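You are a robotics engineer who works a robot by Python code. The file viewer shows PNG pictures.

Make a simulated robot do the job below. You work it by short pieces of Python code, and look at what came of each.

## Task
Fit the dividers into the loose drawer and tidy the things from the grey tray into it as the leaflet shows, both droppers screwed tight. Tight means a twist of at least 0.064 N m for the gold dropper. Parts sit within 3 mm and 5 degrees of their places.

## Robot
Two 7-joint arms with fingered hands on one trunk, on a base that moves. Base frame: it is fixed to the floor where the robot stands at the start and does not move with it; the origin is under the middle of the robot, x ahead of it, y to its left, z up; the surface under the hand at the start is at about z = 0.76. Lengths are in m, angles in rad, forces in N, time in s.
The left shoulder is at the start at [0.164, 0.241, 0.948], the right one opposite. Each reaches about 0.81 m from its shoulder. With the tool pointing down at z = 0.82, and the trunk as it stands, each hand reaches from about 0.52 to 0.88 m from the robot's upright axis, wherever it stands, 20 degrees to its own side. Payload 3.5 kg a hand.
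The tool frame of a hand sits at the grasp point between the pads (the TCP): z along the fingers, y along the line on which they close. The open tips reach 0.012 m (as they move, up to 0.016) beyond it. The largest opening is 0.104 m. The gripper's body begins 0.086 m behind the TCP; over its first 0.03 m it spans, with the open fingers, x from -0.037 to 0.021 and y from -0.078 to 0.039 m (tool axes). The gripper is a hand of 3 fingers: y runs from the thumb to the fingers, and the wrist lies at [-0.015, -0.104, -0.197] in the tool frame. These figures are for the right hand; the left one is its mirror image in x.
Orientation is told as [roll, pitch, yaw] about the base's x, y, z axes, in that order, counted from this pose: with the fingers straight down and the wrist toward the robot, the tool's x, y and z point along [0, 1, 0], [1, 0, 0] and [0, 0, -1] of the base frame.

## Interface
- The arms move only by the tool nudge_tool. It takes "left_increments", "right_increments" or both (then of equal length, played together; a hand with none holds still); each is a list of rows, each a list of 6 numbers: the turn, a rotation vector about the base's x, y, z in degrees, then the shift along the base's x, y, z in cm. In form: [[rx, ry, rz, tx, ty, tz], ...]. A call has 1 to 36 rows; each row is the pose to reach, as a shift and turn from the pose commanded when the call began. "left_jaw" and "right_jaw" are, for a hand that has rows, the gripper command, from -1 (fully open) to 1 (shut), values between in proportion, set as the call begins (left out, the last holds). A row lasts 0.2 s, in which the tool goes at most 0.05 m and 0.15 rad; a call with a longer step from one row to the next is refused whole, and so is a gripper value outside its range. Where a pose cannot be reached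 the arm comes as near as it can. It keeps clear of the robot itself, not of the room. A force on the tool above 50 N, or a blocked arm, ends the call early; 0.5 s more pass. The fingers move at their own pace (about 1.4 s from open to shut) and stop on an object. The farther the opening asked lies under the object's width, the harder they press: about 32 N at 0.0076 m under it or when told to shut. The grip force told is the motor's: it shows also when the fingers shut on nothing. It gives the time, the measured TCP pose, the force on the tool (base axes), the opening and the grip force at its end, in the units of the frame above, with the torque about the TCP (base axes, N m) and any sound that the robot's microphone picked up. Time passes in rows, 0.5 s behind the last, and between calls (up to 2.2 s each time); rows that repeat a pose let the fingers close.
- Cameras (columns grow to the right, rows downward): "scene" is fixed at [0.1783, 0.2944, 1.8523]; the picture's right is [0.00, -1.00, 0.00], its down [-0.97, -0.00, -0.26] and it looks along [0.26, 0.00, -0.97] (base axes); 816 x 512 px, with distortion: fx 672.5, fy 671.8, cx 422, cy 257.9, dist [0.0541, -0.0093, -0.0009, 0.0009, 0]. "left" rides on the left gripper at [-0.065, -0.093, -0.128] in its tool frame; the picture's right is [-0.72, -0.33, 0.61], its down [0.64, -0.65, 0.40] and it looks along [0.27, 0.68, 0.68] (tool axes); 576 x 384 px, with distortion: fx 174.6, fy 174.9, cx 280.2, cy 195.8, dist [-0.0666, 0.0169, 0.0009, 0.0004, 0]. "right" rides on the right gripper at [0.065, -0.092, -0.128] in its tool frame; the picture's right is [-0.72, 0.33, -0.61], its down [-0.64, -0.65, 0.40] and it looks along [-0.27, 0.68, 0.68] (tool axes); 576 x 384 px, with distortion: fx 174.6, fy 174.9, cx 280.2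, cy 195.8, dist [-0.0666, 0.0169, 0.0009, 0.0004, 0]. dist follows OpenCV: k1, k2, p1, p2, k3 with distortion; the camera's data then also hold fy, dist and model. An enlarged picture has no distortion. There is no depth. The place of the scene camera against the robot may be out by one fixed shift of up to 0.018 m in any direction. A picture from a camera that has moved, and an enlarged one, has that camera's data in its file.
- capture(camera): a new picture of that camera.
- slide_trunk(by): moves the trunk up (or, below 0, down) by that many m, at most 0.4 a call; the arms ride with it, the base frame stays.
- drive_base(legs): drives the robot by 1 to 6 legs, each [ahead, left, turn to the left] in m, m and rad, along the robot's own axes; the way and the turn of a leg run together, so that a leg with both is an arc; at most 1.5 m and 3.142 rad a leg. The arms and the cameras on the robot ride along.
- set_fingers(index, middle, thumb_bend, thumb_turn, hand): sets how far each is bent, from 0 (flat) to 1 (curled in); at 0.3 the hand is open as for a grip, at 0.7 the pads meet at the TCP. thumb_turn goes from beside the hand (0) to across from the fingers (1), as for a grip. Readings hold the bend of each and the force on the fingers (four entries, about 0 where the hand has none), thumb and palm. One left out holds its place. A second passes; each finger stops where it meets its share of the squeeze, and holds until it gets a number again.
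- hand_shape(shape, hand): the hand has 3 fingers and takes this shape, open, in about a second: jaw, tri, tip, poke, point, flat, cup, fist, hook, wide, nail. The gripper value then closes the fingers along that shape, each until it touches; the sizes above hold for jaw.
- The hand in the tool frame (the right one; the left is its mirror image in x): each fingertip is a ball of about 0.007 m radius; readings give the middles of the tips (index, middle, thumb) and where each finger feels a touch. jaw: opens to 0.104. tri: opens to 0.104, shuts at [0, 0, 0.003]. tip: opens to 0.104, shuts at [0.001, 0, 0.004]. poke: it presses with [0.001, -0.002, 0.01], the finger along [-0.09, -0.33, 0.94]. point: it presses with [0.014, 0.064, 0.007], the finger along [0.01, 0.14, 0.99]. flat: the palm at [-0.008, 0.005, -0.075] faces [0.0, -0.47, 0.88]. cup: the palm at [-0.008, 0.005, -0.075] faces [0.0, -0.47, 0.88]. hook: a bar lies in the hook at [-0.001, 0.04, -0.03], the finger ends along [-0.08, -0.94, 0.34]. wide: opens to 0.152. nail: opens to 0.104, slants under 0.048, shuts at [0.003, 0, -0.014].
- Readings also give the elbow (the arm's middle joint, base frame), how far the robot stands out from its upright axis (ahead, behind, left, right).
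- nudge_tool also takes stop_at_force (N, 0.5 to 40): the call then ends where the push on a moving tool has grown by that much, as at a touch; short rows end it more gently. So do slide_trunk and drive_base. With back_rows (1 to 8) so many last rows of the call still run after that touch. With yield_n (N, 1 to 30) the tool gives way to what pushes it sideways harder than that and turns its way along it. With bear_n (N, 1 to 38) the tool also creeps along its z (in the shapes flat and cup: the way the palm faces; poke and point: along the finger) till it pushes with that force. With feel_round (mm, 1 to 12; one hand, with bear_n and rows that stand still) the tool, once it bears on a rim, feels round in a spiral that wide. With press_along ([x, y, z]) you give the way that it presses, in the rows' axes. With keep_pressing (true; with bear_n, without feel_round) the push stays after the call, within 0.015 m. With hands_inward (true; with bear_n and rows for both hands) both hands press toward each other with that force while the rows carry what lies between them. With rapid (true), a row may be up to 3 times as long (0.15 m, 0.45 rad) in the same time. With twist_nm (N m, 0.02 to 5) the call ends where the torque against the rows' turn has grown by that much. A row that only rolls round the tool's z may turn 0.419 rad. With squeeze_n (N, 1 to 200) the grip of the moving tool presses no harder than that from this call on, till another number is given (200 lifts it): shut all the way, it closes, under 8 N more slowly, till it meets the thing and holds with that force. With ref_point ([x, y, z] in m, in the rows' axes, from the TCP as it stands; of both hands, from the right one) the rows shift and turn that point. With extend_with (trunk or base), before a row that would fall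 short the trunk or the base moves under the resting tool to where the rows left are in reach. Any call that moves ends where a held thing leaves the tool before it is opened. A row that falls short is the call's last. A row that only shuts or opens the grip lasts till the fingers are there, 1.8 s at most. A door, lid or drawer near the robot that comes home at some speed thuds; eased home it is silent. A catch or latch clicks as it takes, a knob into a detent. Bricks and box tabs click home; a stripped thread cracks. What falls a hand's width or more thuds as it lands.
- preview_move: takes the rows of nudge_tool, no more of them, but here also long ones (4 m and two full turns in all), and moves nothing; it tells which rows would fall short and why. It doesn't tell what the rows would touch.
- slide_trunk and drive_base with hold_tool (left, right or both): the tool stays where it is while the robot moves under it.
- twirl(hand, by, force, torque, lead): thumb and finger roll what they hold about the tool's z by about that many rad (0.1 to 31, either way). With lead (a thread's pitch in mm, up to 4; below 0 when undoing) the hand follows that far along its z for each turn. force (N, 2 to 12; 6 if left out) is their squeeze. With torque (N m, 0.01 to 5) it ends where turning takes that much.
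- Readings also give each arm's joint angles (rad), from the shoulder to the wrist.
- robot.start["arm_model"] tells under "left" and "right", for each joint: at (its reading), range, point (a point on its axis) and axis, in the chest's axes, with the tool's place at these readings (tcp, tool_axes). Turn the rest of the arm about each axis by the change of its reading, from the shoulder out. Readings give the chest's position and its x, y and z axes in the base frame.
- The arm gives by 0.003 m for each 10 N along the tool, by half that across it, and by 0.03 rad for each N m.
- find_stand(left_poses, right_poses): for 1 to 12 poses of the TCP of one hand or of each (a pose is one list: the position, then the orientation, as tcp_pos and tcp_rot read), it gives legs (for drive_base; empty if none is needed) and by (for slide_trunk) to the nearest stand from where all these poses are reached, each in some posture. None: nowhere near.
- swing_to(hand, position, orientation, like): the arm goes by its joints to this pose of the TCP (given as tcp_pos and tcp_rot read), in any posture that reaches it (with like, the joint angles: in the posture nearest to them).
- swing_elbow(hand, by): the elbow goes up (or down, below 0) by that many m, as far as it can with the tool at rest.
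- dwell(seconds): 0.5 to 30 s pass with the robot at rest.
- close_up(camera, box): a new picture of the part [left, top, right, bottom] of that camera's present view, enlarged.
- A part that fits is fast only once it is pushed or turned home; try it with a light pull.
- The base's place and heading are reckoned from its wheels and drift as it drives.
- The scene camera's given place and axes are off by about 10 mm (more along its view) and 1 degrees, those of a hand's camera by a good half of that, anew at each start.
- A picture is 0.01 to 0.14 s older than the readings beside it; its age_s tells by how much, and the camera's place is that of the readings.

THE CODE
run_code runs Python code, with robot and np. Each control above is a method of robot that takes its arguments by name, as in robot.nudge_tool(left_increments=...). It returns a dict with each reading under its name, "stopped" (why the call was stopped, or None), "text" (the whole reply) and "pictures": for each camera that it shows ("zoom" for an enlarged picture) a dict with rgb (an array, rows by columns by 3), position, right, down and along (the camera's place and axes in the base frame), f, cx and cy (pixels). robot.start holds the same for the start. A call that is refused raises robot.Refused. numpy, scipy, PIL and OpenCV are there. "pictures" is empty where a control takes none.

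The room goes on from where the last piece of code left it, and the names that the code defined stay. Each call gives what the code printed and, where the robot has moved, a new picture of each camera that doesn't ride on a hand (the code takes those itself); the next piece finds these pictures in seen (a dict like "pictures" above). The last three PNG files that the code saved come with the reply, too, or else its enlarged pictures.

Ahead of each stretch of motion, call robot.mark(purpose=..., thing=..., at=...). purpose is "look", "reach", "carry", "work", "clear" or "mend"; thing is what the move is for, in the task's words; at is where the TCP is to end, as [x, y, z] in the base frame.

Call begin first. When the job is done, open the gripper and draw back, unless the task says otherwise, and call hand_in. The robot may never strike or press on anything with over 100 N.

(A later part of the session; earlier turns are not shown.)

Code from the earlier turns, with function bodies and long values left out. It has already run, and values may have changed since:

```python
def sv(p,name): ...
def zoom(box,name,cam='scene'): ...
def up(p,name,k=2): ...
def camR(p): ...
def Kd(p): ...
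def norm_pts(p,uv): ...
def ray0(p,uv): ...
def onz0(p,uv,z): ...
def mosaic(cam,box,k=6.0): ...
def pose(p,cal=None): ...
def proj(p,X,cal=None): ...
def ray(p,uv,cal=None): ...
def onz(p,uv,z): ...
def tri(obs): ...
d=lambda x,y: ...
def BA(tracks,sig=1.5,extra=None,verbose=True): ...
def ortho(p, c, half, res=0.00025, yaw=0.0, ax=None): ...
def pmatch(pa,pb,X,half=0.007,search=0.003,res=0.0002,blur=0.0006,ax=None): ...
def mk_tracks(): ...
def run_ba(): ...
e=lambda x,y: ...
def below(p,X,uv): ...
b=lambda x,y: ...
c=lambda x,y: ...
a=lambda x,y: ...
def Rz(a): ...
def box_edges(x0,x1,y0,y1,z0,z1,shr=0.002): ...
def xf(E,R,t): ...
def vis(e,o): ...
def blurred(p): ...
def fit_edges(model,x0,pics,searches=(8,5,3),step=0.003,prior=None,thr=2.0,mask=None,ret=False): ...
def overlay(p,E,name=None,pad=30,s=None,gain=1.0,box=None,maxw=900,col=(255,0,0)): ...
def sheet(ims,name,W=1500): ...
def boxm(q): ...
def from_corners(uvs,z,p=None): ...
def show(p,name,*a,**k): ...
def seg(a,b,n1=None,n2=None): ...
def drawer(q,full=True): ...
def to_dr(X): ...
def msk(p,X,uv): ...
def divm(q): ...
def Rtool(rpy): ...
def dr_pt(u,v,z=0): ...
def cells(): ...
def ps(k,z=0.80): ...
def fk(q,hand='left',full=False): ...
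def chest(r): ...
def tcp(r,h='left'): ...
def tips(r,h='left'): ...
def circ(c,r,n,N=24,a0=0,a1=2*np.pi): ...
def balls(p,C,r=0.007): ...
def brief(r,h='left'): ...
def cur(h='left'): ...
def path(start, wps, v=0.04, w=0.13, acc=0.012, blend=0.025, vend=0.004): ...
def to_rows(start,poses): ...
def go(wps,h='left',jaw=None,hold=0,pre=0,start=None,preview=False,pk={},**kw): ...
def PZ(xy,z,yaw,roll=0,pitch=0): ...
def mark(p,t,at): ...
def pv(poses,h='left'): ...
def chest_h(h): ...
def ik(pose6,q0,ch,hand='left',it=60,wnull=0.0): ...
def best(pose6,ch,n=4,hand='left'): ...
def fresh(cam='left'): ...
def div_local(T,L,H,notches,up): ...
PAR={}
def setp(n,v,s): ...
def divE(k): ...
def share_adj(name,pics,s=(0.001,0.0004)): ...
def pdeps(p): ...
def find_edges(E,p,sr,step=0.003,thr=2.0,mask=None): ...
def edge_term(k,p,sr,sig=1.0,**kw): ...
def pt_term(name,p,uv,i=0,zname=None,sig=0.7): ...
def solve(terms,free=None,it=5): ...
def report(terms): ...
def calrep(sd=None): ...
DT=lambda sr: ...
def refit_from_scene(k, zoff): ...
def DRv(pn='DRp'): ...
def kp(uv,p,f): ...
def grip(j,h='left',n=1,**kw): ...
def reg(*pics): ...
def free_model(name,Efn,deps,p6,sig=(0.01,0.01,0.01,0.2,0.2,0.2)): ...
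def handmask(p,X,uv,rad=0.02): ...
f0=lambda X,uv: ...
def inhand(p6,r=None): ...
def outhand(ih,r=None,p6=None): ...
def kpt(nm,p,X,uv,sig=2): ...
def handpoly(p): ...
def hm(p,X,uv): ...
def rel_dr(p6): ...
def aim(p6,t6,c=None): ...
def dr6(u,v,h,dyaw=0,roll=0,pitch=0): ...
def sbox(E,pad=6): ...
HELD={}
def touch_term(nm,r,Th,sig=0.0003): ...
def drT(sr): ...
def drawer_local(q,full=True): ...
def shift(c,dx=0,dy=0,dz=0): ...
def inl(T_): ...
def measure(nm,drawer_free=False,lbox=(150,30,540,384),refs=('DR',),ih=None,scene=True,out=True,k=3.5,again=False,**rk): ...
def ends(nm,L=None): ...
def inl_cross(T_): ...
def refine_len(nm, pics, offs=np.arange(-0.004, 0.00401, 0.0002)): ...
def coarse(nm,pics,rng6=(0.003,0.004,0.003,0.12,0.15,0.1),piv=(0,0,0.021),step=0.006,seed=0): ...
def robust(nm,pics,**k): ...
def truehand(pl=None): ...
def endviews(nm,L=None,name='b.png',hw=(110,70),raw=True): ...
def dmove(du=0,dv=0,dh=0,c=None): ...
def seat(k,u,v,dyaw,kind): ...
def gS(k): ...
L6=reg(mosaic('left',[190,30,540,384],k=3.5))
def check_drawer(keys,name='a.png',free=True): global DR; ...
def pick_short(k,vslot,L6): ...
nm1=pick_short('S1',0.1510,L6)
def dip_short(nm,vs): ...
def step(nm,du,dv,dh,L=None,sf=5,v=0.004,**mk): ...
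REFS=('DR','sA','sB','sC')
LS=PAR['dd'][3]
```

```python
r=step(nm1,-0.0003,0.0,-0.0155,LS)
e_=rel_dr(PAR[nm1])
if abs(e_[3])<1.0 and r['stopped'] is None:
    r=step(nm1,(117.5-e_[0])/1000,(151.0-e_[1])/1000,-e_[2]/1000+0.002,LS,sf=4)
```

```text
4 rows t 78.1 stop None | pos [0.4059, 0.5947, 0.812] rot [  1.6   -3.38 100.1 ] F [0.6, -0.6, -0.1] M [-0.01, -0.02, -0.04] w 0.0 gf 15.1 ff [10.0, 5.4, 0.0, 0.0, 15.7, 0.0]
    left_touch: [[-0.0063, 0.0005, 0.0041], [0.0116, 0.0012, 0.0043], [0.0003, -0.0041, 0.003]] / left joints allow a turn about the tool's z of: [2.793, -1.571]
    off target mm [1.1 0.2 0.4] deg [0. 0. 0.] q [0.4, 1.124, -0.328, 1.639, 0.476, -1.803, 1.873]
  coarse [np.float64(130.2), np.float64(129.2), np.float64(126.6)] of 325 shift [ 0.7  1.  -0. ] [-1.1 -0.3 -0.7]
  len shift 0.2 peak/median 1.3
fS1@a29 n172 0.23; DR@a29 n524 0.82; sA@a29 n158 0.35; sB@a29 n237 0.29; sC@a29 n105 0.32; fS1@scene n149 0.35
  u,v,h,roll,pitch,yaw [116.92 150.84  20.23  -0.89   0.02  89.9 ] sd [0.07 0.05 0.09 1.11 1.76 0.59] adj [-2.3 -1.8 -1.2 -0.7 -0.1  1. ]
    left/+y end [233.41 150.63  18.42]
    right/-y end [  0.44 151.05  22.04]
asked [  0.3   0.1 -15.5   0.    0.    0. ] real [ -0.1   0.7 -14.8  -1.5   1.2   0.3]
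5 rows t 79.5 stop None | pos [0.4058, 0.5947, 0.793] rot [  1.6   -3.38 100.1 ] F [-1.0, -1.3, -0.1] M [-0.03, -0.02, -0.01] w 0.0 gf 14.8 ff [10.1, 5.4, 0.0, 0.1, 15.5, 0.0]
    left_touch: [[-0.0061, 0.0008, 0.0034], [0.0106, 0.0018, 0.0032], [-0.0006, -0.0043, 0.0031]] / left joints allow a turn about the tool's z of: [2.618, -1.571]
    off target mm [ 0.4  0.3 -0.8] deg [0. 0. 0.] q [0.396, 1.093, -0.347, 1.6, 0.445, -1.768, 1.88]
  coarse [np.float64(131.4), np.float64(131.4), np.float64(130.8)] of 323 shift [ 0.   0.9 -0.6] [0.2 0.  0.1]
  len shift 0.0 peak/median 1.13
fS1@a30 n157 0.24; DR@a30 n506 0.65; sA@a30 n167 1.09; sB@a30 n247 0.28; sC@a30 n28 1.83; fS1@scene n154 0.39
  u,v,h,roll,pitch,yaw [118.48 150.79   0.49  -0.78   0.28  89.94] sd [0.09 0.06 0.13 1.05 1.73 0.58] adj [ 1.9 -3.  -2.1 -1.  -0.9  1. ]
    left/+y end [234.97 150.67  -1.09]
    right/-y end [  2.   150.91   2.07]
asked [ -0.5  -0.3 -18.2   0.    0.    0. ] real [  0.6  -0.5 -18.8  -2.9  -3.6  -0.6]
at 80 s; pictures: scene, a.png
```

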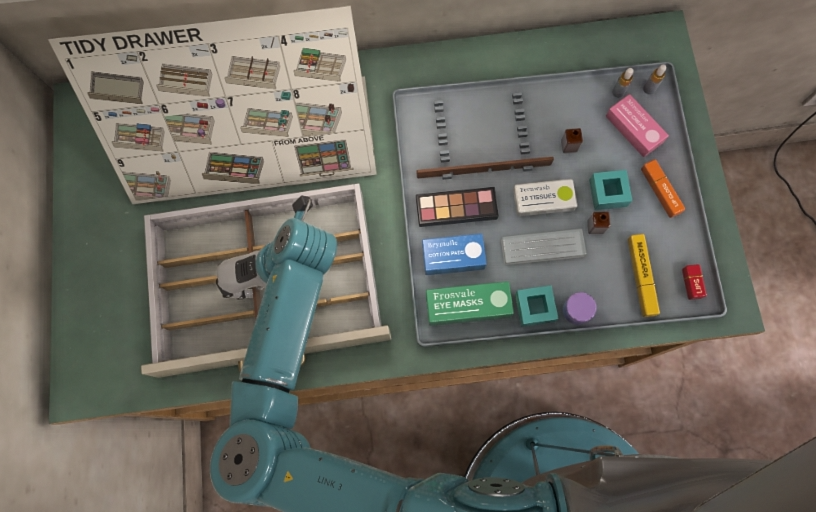

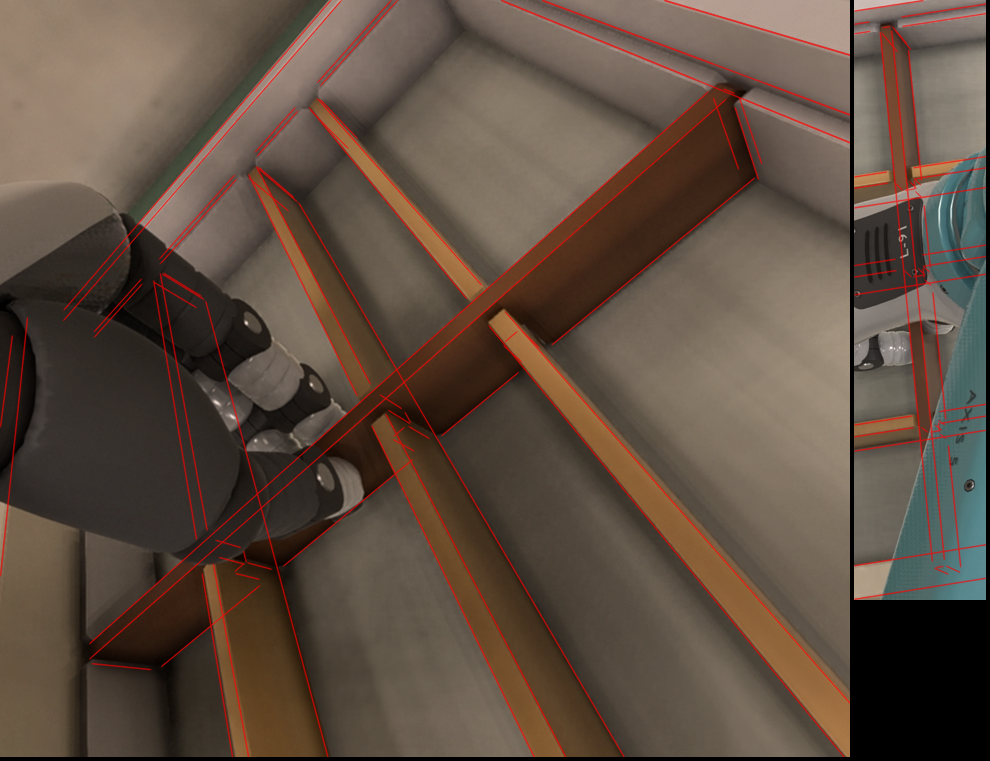

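```python
seat('S1',0.1175,0.151,np.pi/2,'S1')
c0=cur(); mark('clear','short divider',shift(c0,dz=0.06))
grip(0.70)
g=gS('S2'); mark('reach','short divider',g)
wps=[(shift(c0,dz=0.015),0.015),np.r_[c0[:2],0.855,c0[3:]],PZ([0.51,0.36],0.865,np.radians(45)),np.r_[g[:2],0.85,g[3:]],shift(g,dz=0.02)]
r=go(wps,pk=dict(blend=0.04))
L6=reg(mosaic('left',[190,30,540,384],k=3.5))
for sr in (5,3): T_=[edge_term(k,L6,sr,mask=hm) for k in ('S2','bot1','tissue','pal')]; solve(T_,free=[L6['adjn']])
report(T_); print(PAR[L6['adjn']]*1000,truehand(L6),g)
MSd=check_drawer(['sA','sB','sC','sS1'])
```

```text
t 80.7 stop None | pos [0.4059, 0.5947, 0.7932] rot [  1.6   -3.38 100.1 ] F [0.6, -0.2, -0.5] M [-0.01, -0.02, 0.02] w 0.0147 gf 0.0 ff [0.1, 0.0, 0.1, 0.1, 0.0, 0.0]
    left_mean force: [-0.21, -0.01, -0.04] / right_mean force: [0.08, 0.07, 0.02] / left joints allow a turn about the tool's z of: [2.618, -1.571]
    tips [[-0.0058, 0.0147, 0.0039], [0.0106, 0.0151, 0.0045], [0.0, -0.0155, 0.0031]]
18 rows t 84.7 stop None | pos [0.6219, 0.2311, 0.8112] rot [-0.11 -1.78  7.56] F [0.3, -0.1, -0.3] M [0.01, -0.01, 0.03] w 0.0144 gf 0.0 ff [0.0, 0.0, 0.1, 0.0, 0.1, 0.0]
    left joints allow a turn about the tool's z of: [1.745, -1.745]
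    off target mm [ 1.  -0.3 -1.3] deg [-0.11  0.22 -0.12] q [0.935, 0.569, -0.831, 1.543, 0.415, -1.26, 0.831]
S2@a31 n210 0.23; bot1@a31 n67 1.87; tissue@a31 n98 1.17; pal@a31 n119 0.73
[-0.9594  1.2985 -0.7996  0.3983  0.6802 -0.9185] [ 0.6225  0.2327  0.8112 -0.0023 -0.0299  0.1308] [ 0.6209  0.2314  0.7925  0.     -0.0349  0.1342]
DR@scene n1065 0.34; sA@scene n339 0.20; sB@scene n338 0.19; sC@scene n314 0.15; sS1@scene n225 0.30
drawer moved [ 0.02 -0.01 -0.16 -0.  ] {'sA': [68.3, 166.4], 'sB': [107.2, 166.6], 'sC': [174.0, 167.4], 'sS1': [117.3, 150.8]}
at 85 s; pictures: scene, a.png
```

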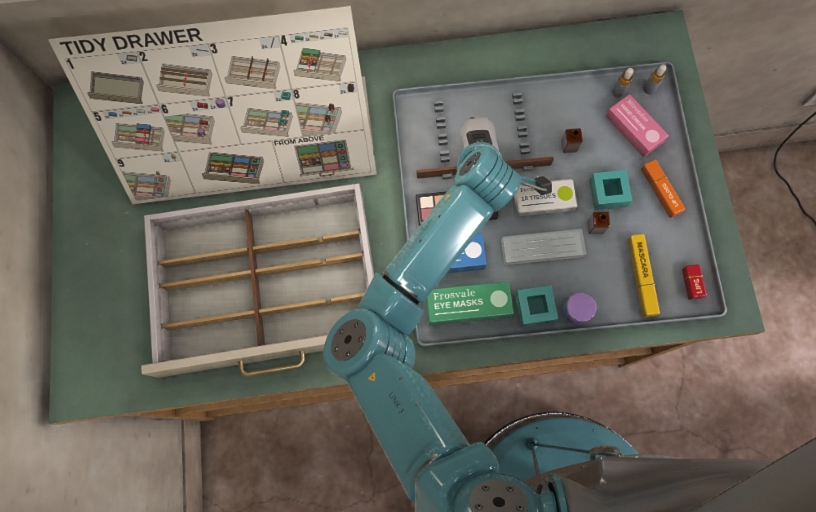

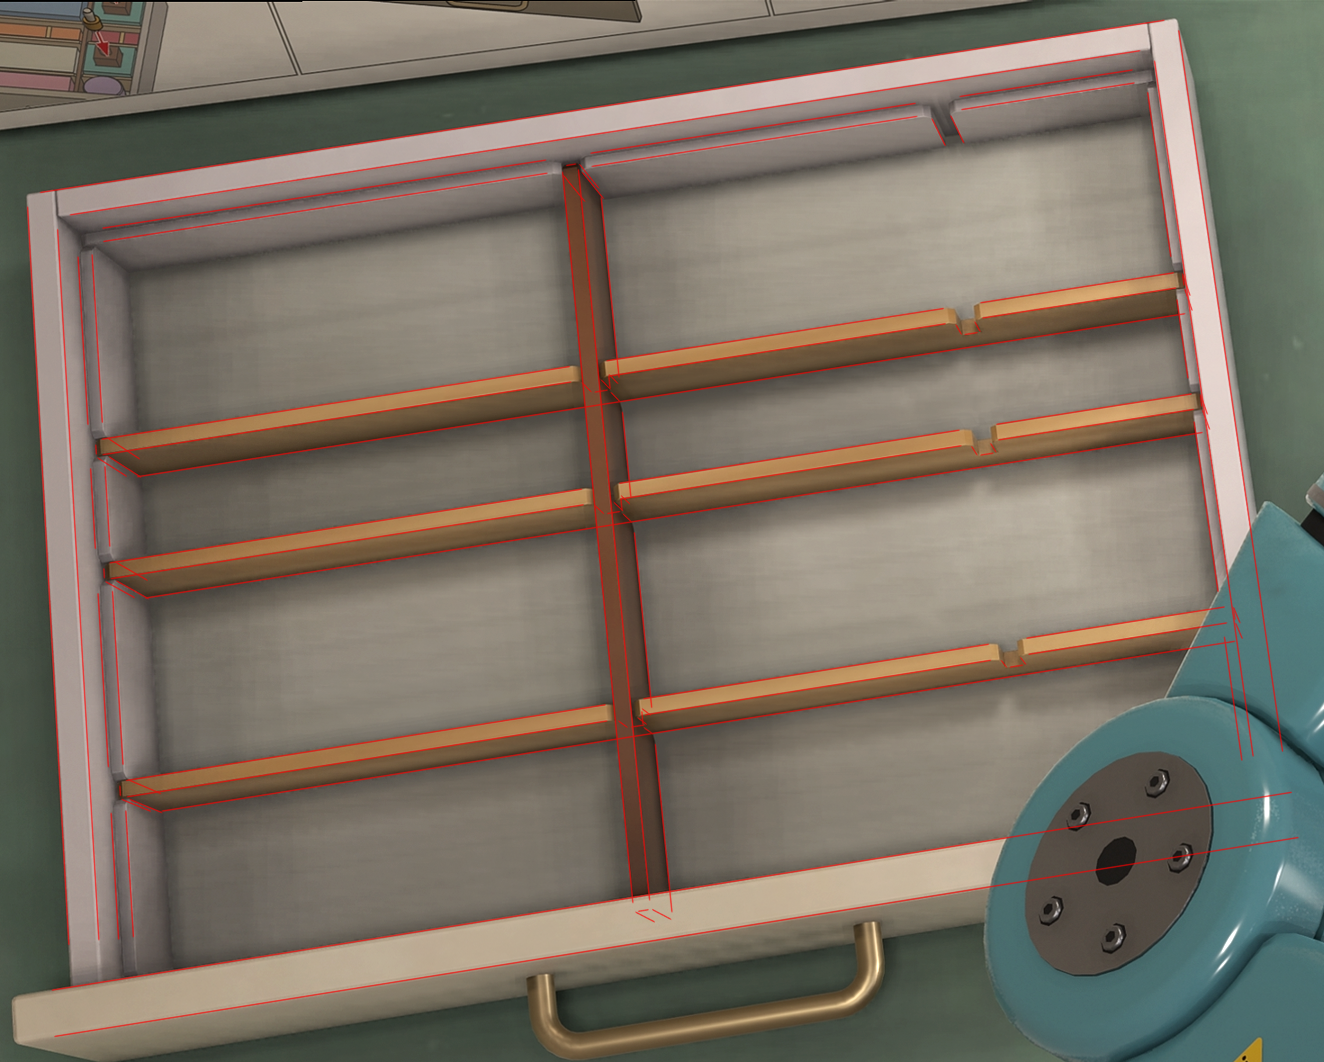

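```python
nm2=pick_short('S2',0.2655,L6)
```

```text
3 rows t 85.9 stop None | pos [0.6198, 0.2285, 0.7924] rot [ 0.23 -2.23  7.39] F [-0.1, 0.3, -0.4] M [0.01, 0.06, -0.03] w 0.0144 gf 0.1 ff [0.1, 0.0, 0.0, 0.0, 0.0, 0.0]
    left joints allow a turn about the tool's z of: [1.745, -1.571]
    off target mm [-1.1 -2.9 -0.1] deg [ 0.23 -0.23 -0.3 ] q [0.902, 0.56, -0.843, 1.532, 0.372, -1.222, 0.852]
t 87.2 stop None | pos [0.6206, 0.2294, 0.7925] rot [ 0.23 -2.35  7.45] F [1.0, -0.2, -0.7] M [0.02, -0.02, 0.01] w 0.0027 gf 14.9 ff [9.1, 5.5, 0.1, 0.0, 13.7, 0.1]
    left_mean force: [0.43, -0.06, 0.2] / left_touch: [[-0.007, 0.0022, 0.0037], [0.0114, 0.0032, 0.0041], [-0.0003, -0.0034, 0.002]] / right_mean force: [0.05, -0.03, -0.04] / left joints allow a turn about the tool's z of: [1.745, -1.571]
    tips [[-0.0071, 0.0072, 0.0042], [0.011, 0.0072, 0.0038], [0.0002, -0.0082, 0.0023]]
19 rows: every row is in reach

19 rows t 91.4 stop None | pos [0.4291, 0.4823, 0.8656] rot [  0.17  -2.18 101.07] F [-0.6, -0.1, -0.6] M [0.02, 0.03, 0.0] w 0.0005 gf 15.0 ff [8.3, 5.2, 0.1, 0.1, 13.6, 0.0]
    left_touch: [[-0.0069, 0.0024, 0.0045], [0.0112, 0.0019, 0.0029], [-0.0001, -0.0032, 0.0038]] / left joints allow a turn about the tool's z of: [1.92, -0.698]
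    off target mm [-1.8  1.3 -0.3] deg [-0.06  0.17  0.26] q [1.206, 1.21, -1.237, 1.874, 0.871, -1.969, 2.337]
  coarse [np.float64(163.7), np.float64(163.7), np.float64(163.7)] of 323 shift [-1.  -0.3  1.6] [-1.2 -0.3  1.3]
  len shift 0.0 peak/median 2.5
fS2@a32 n196 0.23; DR@a32 n855 0.64; sA@a32 n185 0.35; sB@a32 n256 0.20; sC@a32 n172 0.24; fS2@scene n134 0.38
  u,v,h,roll,pitch,yaw [115.26 264.9   71.34  -1.24   0.13  91.53] sd [0.05 0.04 0.08 0.82 1.6  0.34] adj [ 1.3  0.8 -1.1 -0.8 -0.2 -0.6]
    left/+y end [231.69 268.02  68.82]
    right/-y end [ -1.16 261.78  73.87]
at 91 s; pictures: scene, a.png
```

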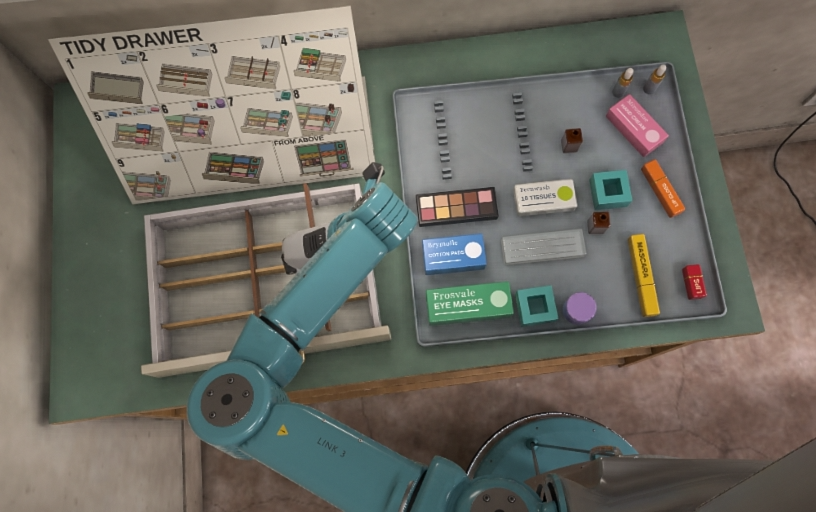

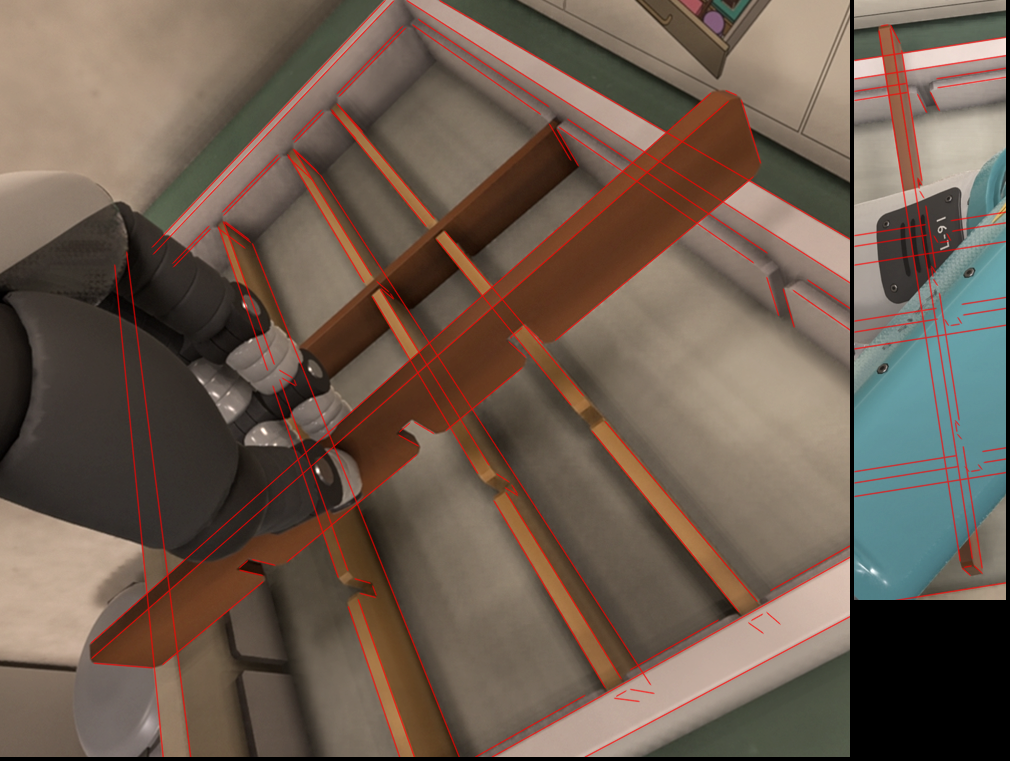

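```python
REFS=('DR','sA','sB','sC','sS1')
dip_short(nm2,0.2654)
```

```text
5 rows t 92.7 stop None | pos [0.427, 0.4795, 0.848] rot [ 0.63 -2.41 99.69] F [0.0, -0.2, 0.3] M [-0.04, 0.0, -0.01] w 0.0005 gf 15.0 ff [8.3, 5.2, 0.0, 0.0, 13.5, 0.0]
    left_touch: [[-0.0066, 0.0022, 0.0036], [0.0109, 0.0023, 0.0044], [-0.0001, -0.0027, 0.0027]] / left joints allow a turn about the tool's z of: [1.745, -0.873]
    off target mm [-0.4 -2.2  2.1] deg [-0.29 -0.1   0.19] q [1.169, 1.196, -1.255, 1.861, 0.843, -1.927, 2.339]
  coarse [np.float64(165.2), np.float64(165.2), np.float64(165.2)] of 330 shift [ 0.8 -1.3 -1.9] [-0.  -0.3  0.1]
  len shift 0.0 peak/median 2.3
fS2@a33 n196 0.23; DR@a33 n853 0.63; sA@a33 n188 0.31; sB@a33 n258 0.20; sC@a33 n144 0.45; fS2@scene n135 0.37
  u,v,h,roll,pitch,yaw [116.65 266.74  51.53  -0.81   0.02  90.23] sd [0.05 0.04 0.07 0.8  1.66 0.36] adj [ 0.1 -1.  -2.2 -0.5 -1.1 -0.4]
    left/+y end [233.14 267.21  49.88]
    right/-y end [  0.17 266.27  53.17]
asked [ -1.7  -0.6 -19.7  13.   -2.2 -27.3] real [ -0.9  -1.7 -19.8   7.7  -2.7 -23.1]
at 93 s; pictures: scene, a.png
```

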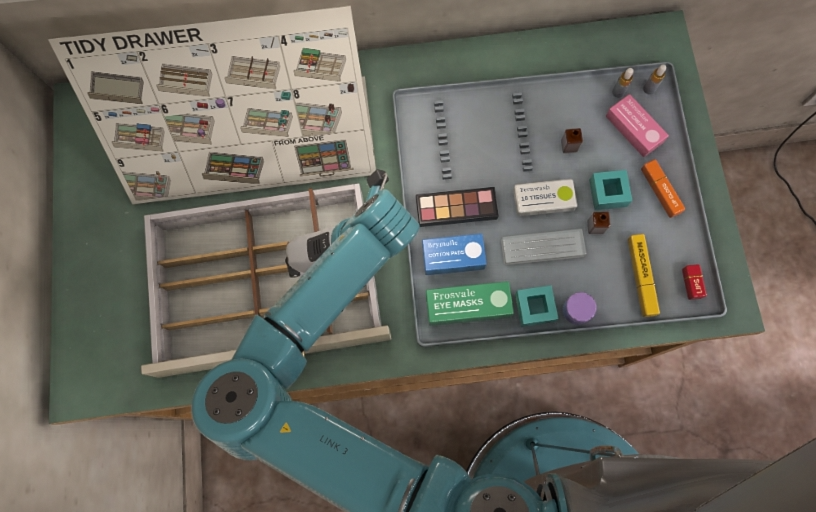

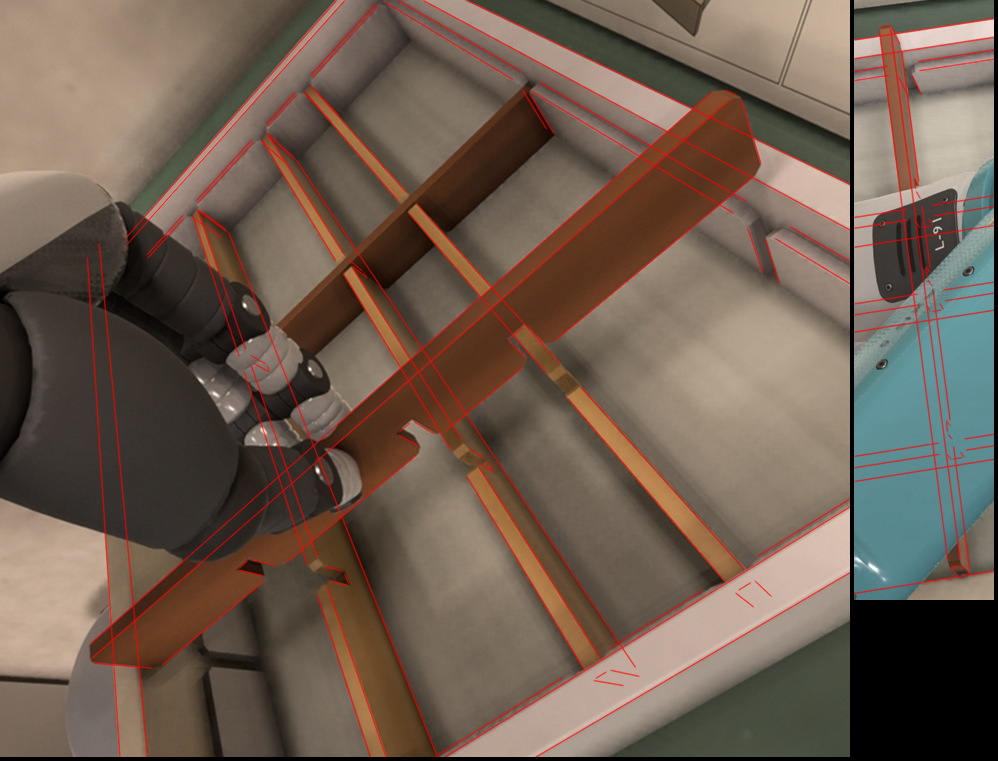

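```python
th0=truehand(); c0=cur(); w1=dmove(0.0011,-0.0012,-0.001); w3=dmove(0.0010,-0.0012,-0.017)
r=go([(w1,0.0015),w3],pk=dict(v=0.004,vend=0.0015,blend=0.0008),stop_at_force=5)
measure(nm2,refs=REFS); ends(nm2,LS)
print('asked',((w3-c0)*1000).round(1),'real',((truehand()-th0)*1000).round(1))
```

```text
6 rows t 94.2 stop None | pos [0.4265, 0.4819, 0.8312] rot [ 0.63 -2.41 99.69] F [3.1, 0.0, 1.0] M [-0.02, 0.0, 0.01] w 0.0009 gf 15.3 ff [8.4, 5.6, 0.0, 0.0, 13.9, 0.0]
    left_touch: [[-0.0062, 0.0026, 0.0036], [0.0106, 0.0009, 0.003], [-0.0013, -0.0032, 0.0038]] / left joints allow a turn about the tool's z of: [1.745, -0.873]
    off target mm [0.7 1.4 0.2] deg [0. 0. 0.] q [1.136, 1.189, -1.264, 1.843, 0.822, -1.892, 2.351]
  coarse [np.float64(154.4), np.float64(153.7), np.float64(153.6)] of 325 shift [-0.4  0.1  1. ] [ 3.1 -0.2  2.7]
  len shift -0.2 peak/median 1.98
fS2@a34 n199 0.25; DR@a34 n859 0.67; sA@a34 n189 0.30; sB@a34 n249 0.21; sC@a34 n133 0.31; sS1@a34 n148 0.24; fS2@scene n129 0.34
  u,v,h,roll,pitch,yaw [118.12 264.55  35.28   2.24  -0.1   92.85] sd [0.06 0.04 0.07 0.76 1.68 0.36] adj [ 2.4 -0.8  0.1 -1.4  0.3 -0. ]
    left/+y end [234.38 270.35  39.84]
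    right/-y end [  1.86 258.74  30.72]
asked [ -1.2   1.  -17.    0.    0.    0. ] real [ -1.3   1.6 -15.7  -1.6   0.   -0.8]
at 94 s; pictures: scene, a.png
```

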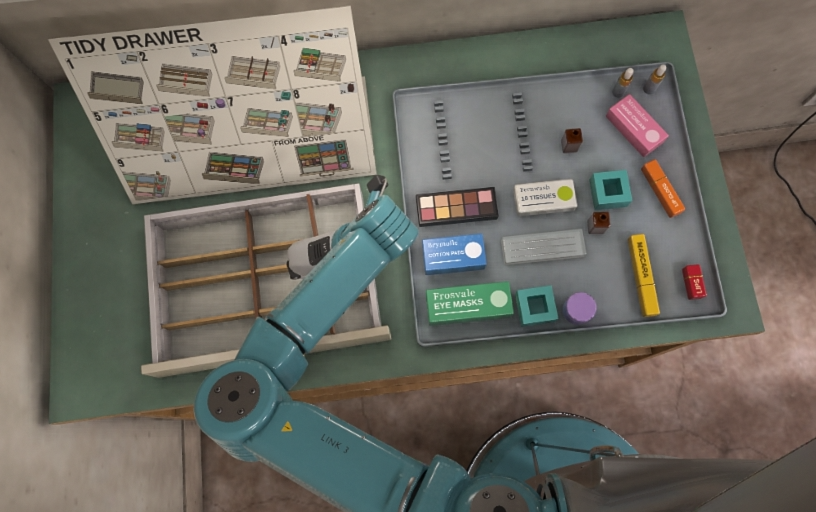

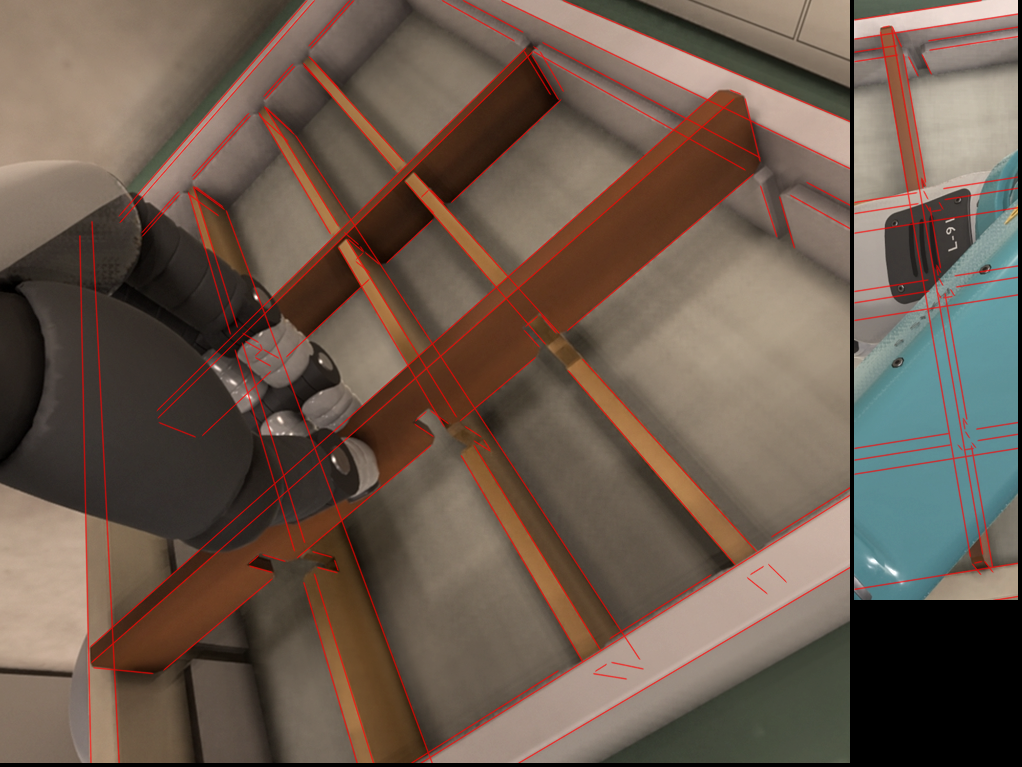

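```python
p6=PAR[nm2].copy(); th0=truehand(); c0=cur()
w3=aim(p6,dr6(0.1172,0.2654,0.0365,dyaw=np.radians(91.0),roll=np.radians(0.6)))
mark('mend','short divider',w3)
r=go([w3],pk=dict(v=0.002,w=0.012,vend=0.0015))
measure(nm2,refs=REFS); ends(nm2,LS)
print('asked',((w3-c0)*1000).round(1),'real',((truehand()-th0)*1000).round(1))
```

```text
4 rows t 95.2 stop None | pos [0.426, 0.4822, 0.8304] rot [-0.69 -2.18 98.03] F [3.3, 1.5, 0.4] M [0.01, 0.04, -0.03] w 0.0008 gf 15.3 ff [8.6, 5.2, 0.0, 0.0, 13.9, 0.0]
    left_touch: [[-0.0055, 0.0022, 0.0039], [0.0101, 0.0011, 0.0037], [-0.0011, -0.0023, 0.0024]] / left joints allow a turn about the tool's z of: [1.745, -0.873]
    off target mm [-0.8  0.7 -1.7] deg [0.33 0.22 0.13] q [1.126, 1.208, -1.267, 1.874, 0.801, -1.862, 2.353]
  coarse [np.float64(156.4), np.float64(156.4), np.float64(156.4)] of 329 shift [-0.2 -0.5 -0.7] [1.1 0.1 1.6]
  len shift -0.2 peak/median 1.95
fS2@a35 n201 0.22; DR@a35 n826 0.58; sA@a35 n188 0.25; sB@a35 n278 0.25; sC@a35 n108 0.78; sS1@a35 n145 0.28; fS2@scene n124 0.35
  u,v,h,roll,pitch,yaw [118.11 265.01  34.09   2.08   0.28  92.71] sd [0.06 0.04 0.07 0.77 1.68 0.39] adj [ 1.7  0.7  1.6 -0.8 -0.2  0.8]
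    left/+y end [234.4  270.5   38.32]
    right/-y end [  1.82 259.52  29.85]
asked [  0.3  -0.4   0.9 -28.7   0.2 -31.2] real [  0.1  -0.3  -1.2 -20.9   2.6 -27.4]
at 95 s; pictures: scene, a.png
```

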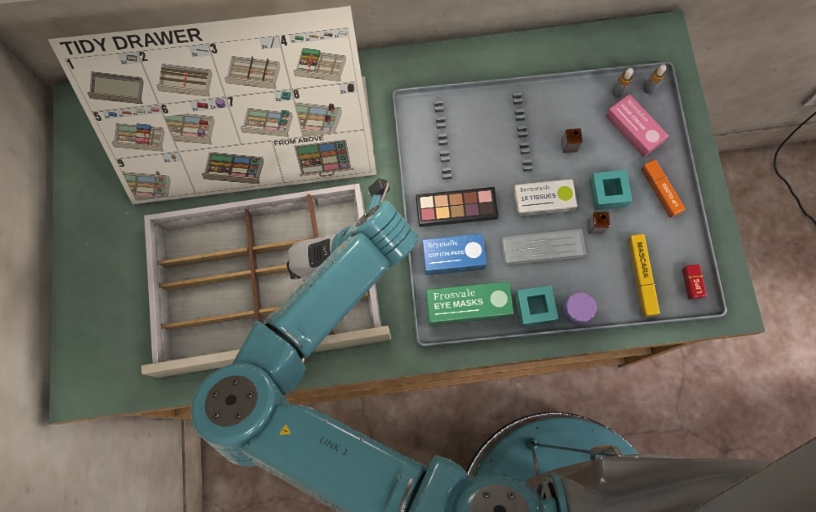

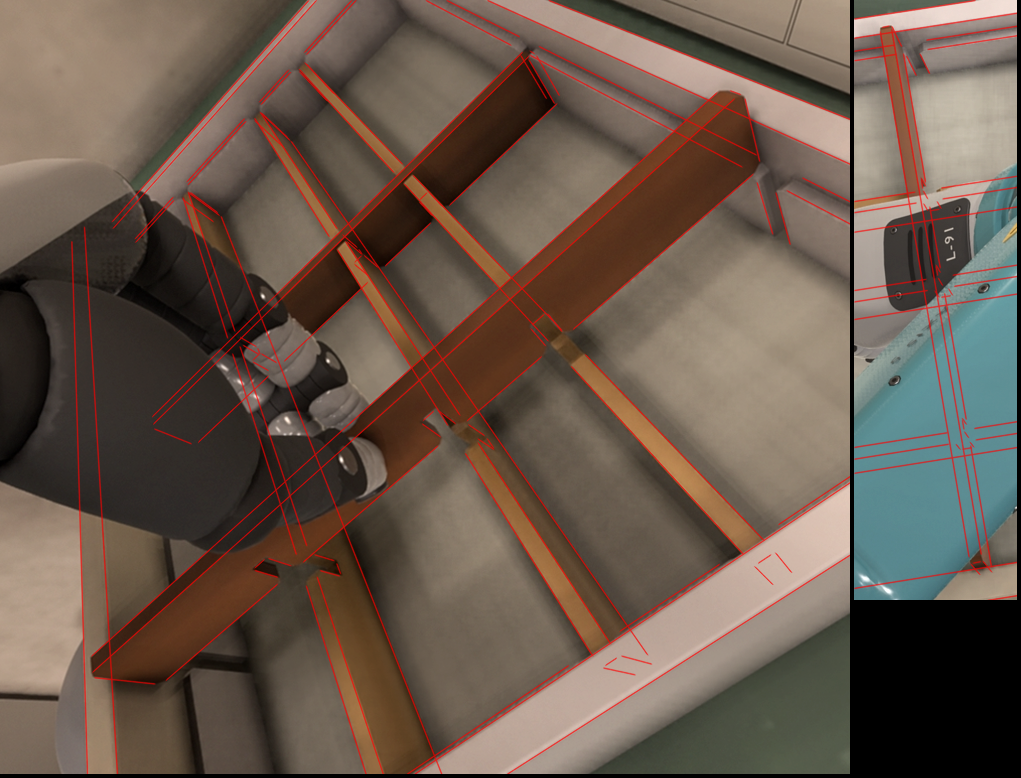

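```python
r=step(nm2,-0.0017,0.0,0.002,LS,sf=8,v=0.002)
```

```text
2 rows t 96.1 stop None | pos [0.428, 0.4825, 0.8328] rot [-0.63 -2.18 97.52] F [-2.2, -1.2, 0.6] M [0.0, 0.0, 0.06] w 0.0008 gf 14.4 ff [9.0, 5.3, 0.1, 0.0, 14.1, 0.0]
    left_touch: [[-0.0058, 0.0019, 0.004], [0.0095, 0.0015, 0.0034], [0.0002, -0.0025, 0.0033]] / left joints allow a turn about the tool's z of: [1.745, -0.873]
    off target mm [0.3 0.  0.4] deg [ 0.06  0.   -0.52] q [1.131, 1.208, -1.264, 1.871, 0.801, -1.864, 2.339]
  coarse [np.float64(162.1), np.float64(161.5), np.float64(161.1)] of 332 shift [0.7 0.4 0.1] [-1.3 -0.1 -0.1]
  len shift 0.0 peak/median 2.08
fS2@a36 n202 0.26; DR@a36 n819 0.55; sA@a36 n188 0.23; sB@a36 n281 0.29; sC@a36 n103 0.85; sS1@a36 n143 0.27; fS2@scene n124 0.36
  u,v,h,roll,pitch,yaw [116.91 264.73  36.78   0.8    0.37  92.19] sd [0.05 0.04 0.07 0.75 1.71 0.37] adj [ 0.6 -0.2  3.7 -1.4 -0.5  0.6]
    left/+y end [233.31 269.17  38.4 ]
    right/-y end [  0.51 260.29  35.15]
asked [1.7 0.3 2.  0.  0.  0. ] real [ 1.2  0.6  2.4  1.  -0.1 -4.6]
at 96 s; pictures: scene, a.png
```

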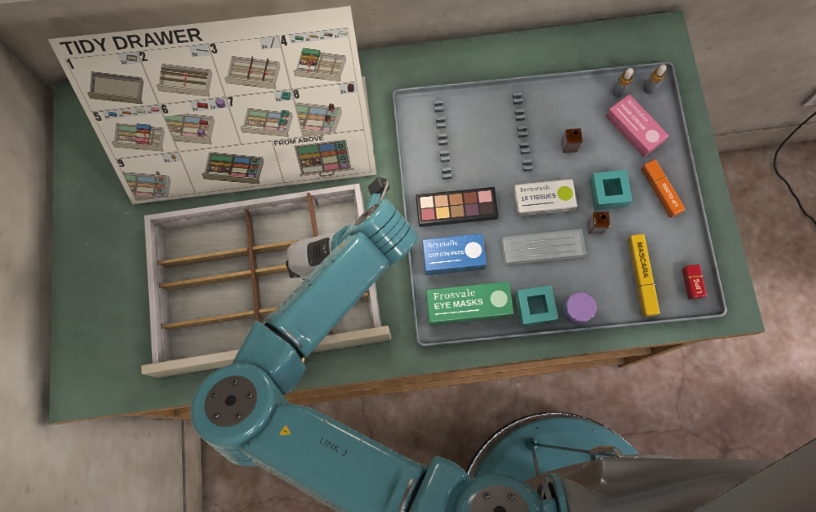

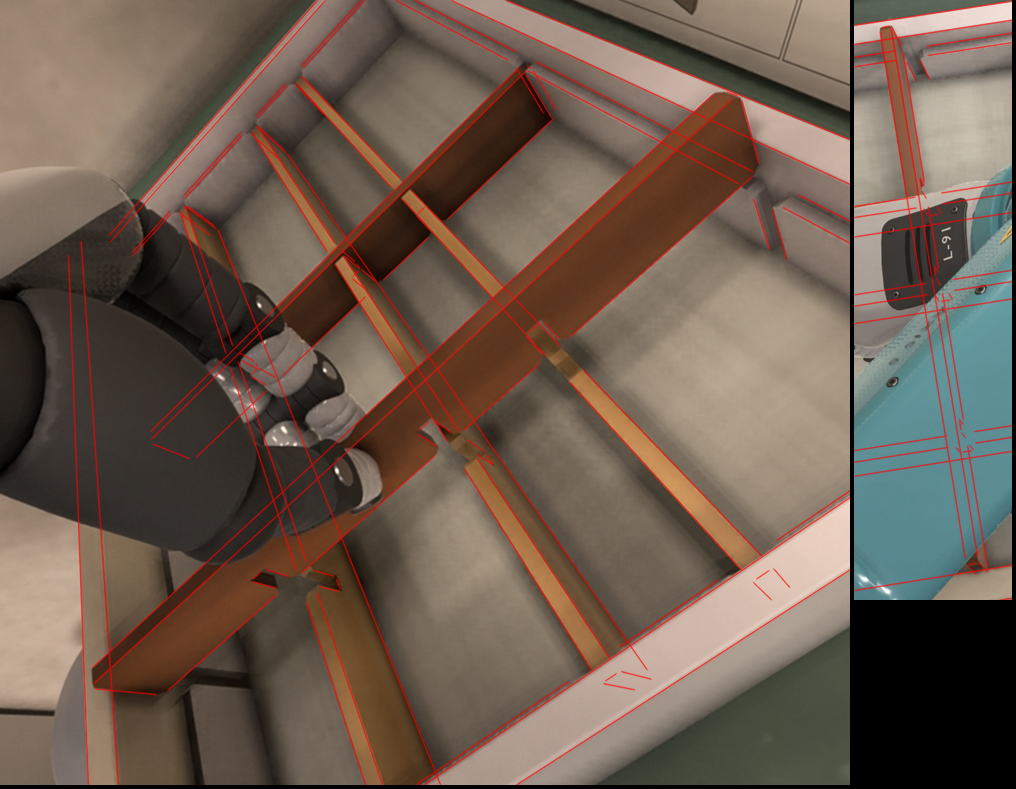

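```python
p6=PAR[nm2].copy(); th0=truehand(); c0=cur()
w3=aim(p6,dr6(0.1176,0.2654,0.0360,dyaw=np.radians(90.1),roll=np.radians(0.8),pitch=np.radians(0.37)))
r=go([w3],pk=dict(v=0.002,w=0.012,vend=0.0015),hold=2)
measure(nm2,refs=REFS); ends(nm2,LS)
print('asked',((w3-c0)*1000).round(1),'real',((truehand()-th0)*1000).round(1))
```

```text
6 rows t 97.3 stop None | pos [0.4285, 0.4821, 0.833] rot [-0.63 -2.35 95.68] F [-1.5, -0.5, 0.5] M [-0.01, 0.0, 0.01] w 0.0014 gf 15.3 ff [9.4, 4.7, 0.0, 0.1, 13.7, 0.0]
    left_mean force: [-2.17, -0.15, -0.14] / left_touch: [[-0.0058, 0.002, 0.0044], [0.0094, 0.0018, 0.003], [-0.0005, -0.0033, 0.0034]] / right_mean force: [-0.38, -0.29, 0.41] / left joints allow a turn about the tool's z of: [1.745, -0.873]
    off target mm [ 1.1 -0.   1. ] deg [ 0.   -0.17  0.25] q [1.129, 1.216, -1.267, 1.887, 0.789, -1.85, 2.318]
  coarse [np.float64(155.7), np.float64(155.6), np.float64(155.4)] of 331 shift [0.2 0.3 0.1] [ 0.1 -0.6  0.6]
  len shift 0.0 peak/median 2.07
fS2@a37 n201 0.21; DR@a37 n828 0.58; sA@a37 n189 0.28; sB@a37 n283 0.30; sC@a37 n72 0.84; sS1@a37 n142 0.26; fS2@scene n121 0.43
  u,v,h,roll,pitch,yaw [116.95 265.18  36.88   1.02  -0.06  91.03] sd [0.06 0.05 0.07 0.81 1.73 0.43] adj [ 2.6 -0.8 -0.3 -1.  -1.4 -0.6]
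    left/+y end [233.4  267.29  38.94]
    right/-y end [  0.49 263.08  34.81]
asked [ -0.6  -0.4  -0.8  -0.    0.  -36.4] real [  0.4  -0.3   0.   -0.2  -1.  -36.8]
at 97 s; pictures: scene, a.png
```

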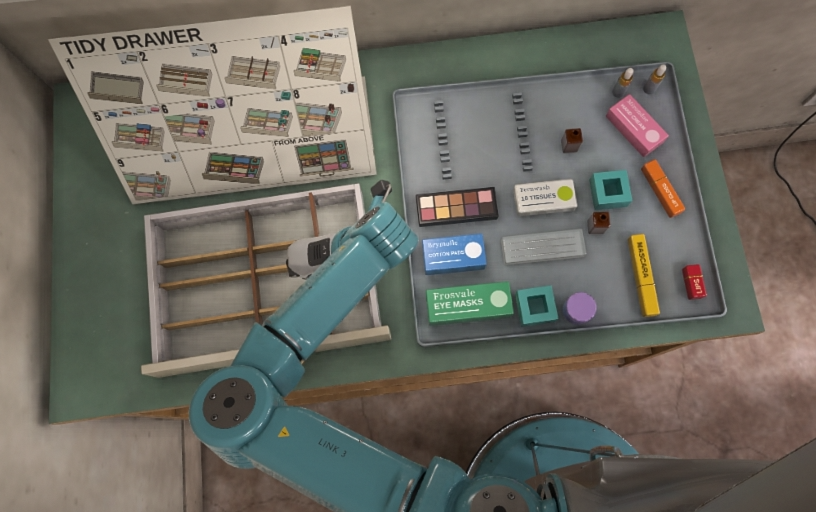

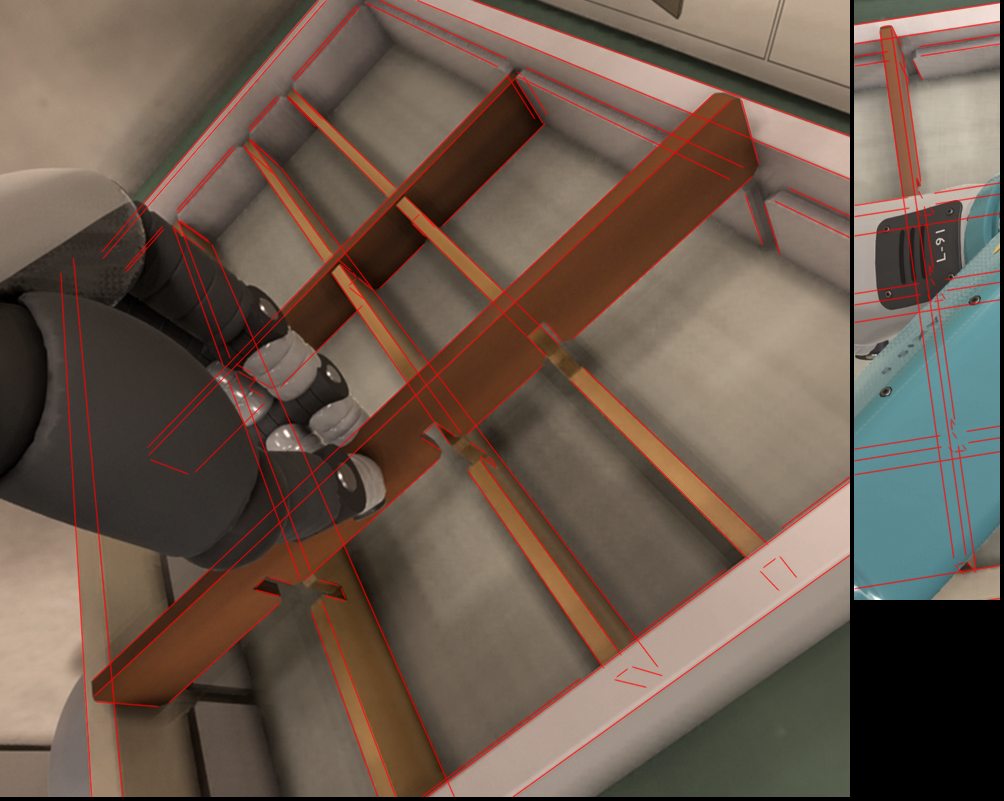

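```python
th0=truehand(); c0=cur(); w3=dmove(0.0011,0.0002,-0.001); w3[5]-=np.radians(0.4)
r=go([w3],pk=dict(v=0.002,w=0.012,vend=0.0015),hold=2)
measure(nm2,refs=REFS); ends(nm2,LS)
print('asked',((w3-c0)*1000).round(1),'real',((truehand()-th0)*1000).round(1))
```

```text
3 rows t 98.0 stop None | pos [0.4265, 0.4805, 0.831] rot [-0.69 -2.29 95.17] F [0.3, -0.9, -0.7] M [-0.02, -0.01, 0.01] w 0.0015 gf 15.1 ff [8.5, 5.1, 0.1, 0.0, 13.8, 0.1]
    left_mean force: [0.04, -0.06, -0.3] / left_touch: [[-0.0049, 0.0019, 0.0042], [0.01, 0.0009, 0.0027], [-0.0001, -0.0032, 0.0027]] / right_mean force: [-0.23, -0.09, -0.19] / left joints allow a turn about the tool's z of: [1.745, -0.873]
    off target mm [-1.  -1.2 -1. ] deg [-0.06  0.06 -0.12] q [1.124, 1.22, -1.271, 1.892, 0.782, -1.84, 2.316]
  coarse [np.float64(138.8), np.float64(138.8), np.float64(138.8)] of 333 shift [-0.1 -2.4  1. ] [ 1.4 -0.  -1.6]
  len shift 0.0 peak/median 1.62
fS2@a38 n195 0.23; DR@a38 n860 0.64; sA@a38 n190 0.26; sB@a38 n283 0.27; sC@a38 n71 0.89; sS1@a38 n143 0.26; fS2@scene n109 0.35
  u,v,h,roll,pitch,yaw [117.86 265.99  34.97   1.58   0.11  88.38] sd [0.07 0.06 0.09 1.04 1.73 0.64] adj [ 4.  -0.4  0.7 -0.8 -0.6  0.4]
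    left/+y end [234.27 262.69  38.18]
    right/-y end [  1.46 269.29  31.75]
asked [-1.  -0.4 -1.   0.   0.  -7. ] real [-0.7 -0.1 -2.1 -0.6  0.  -8.6]
at 98 s; pictures: scene, a.png
```

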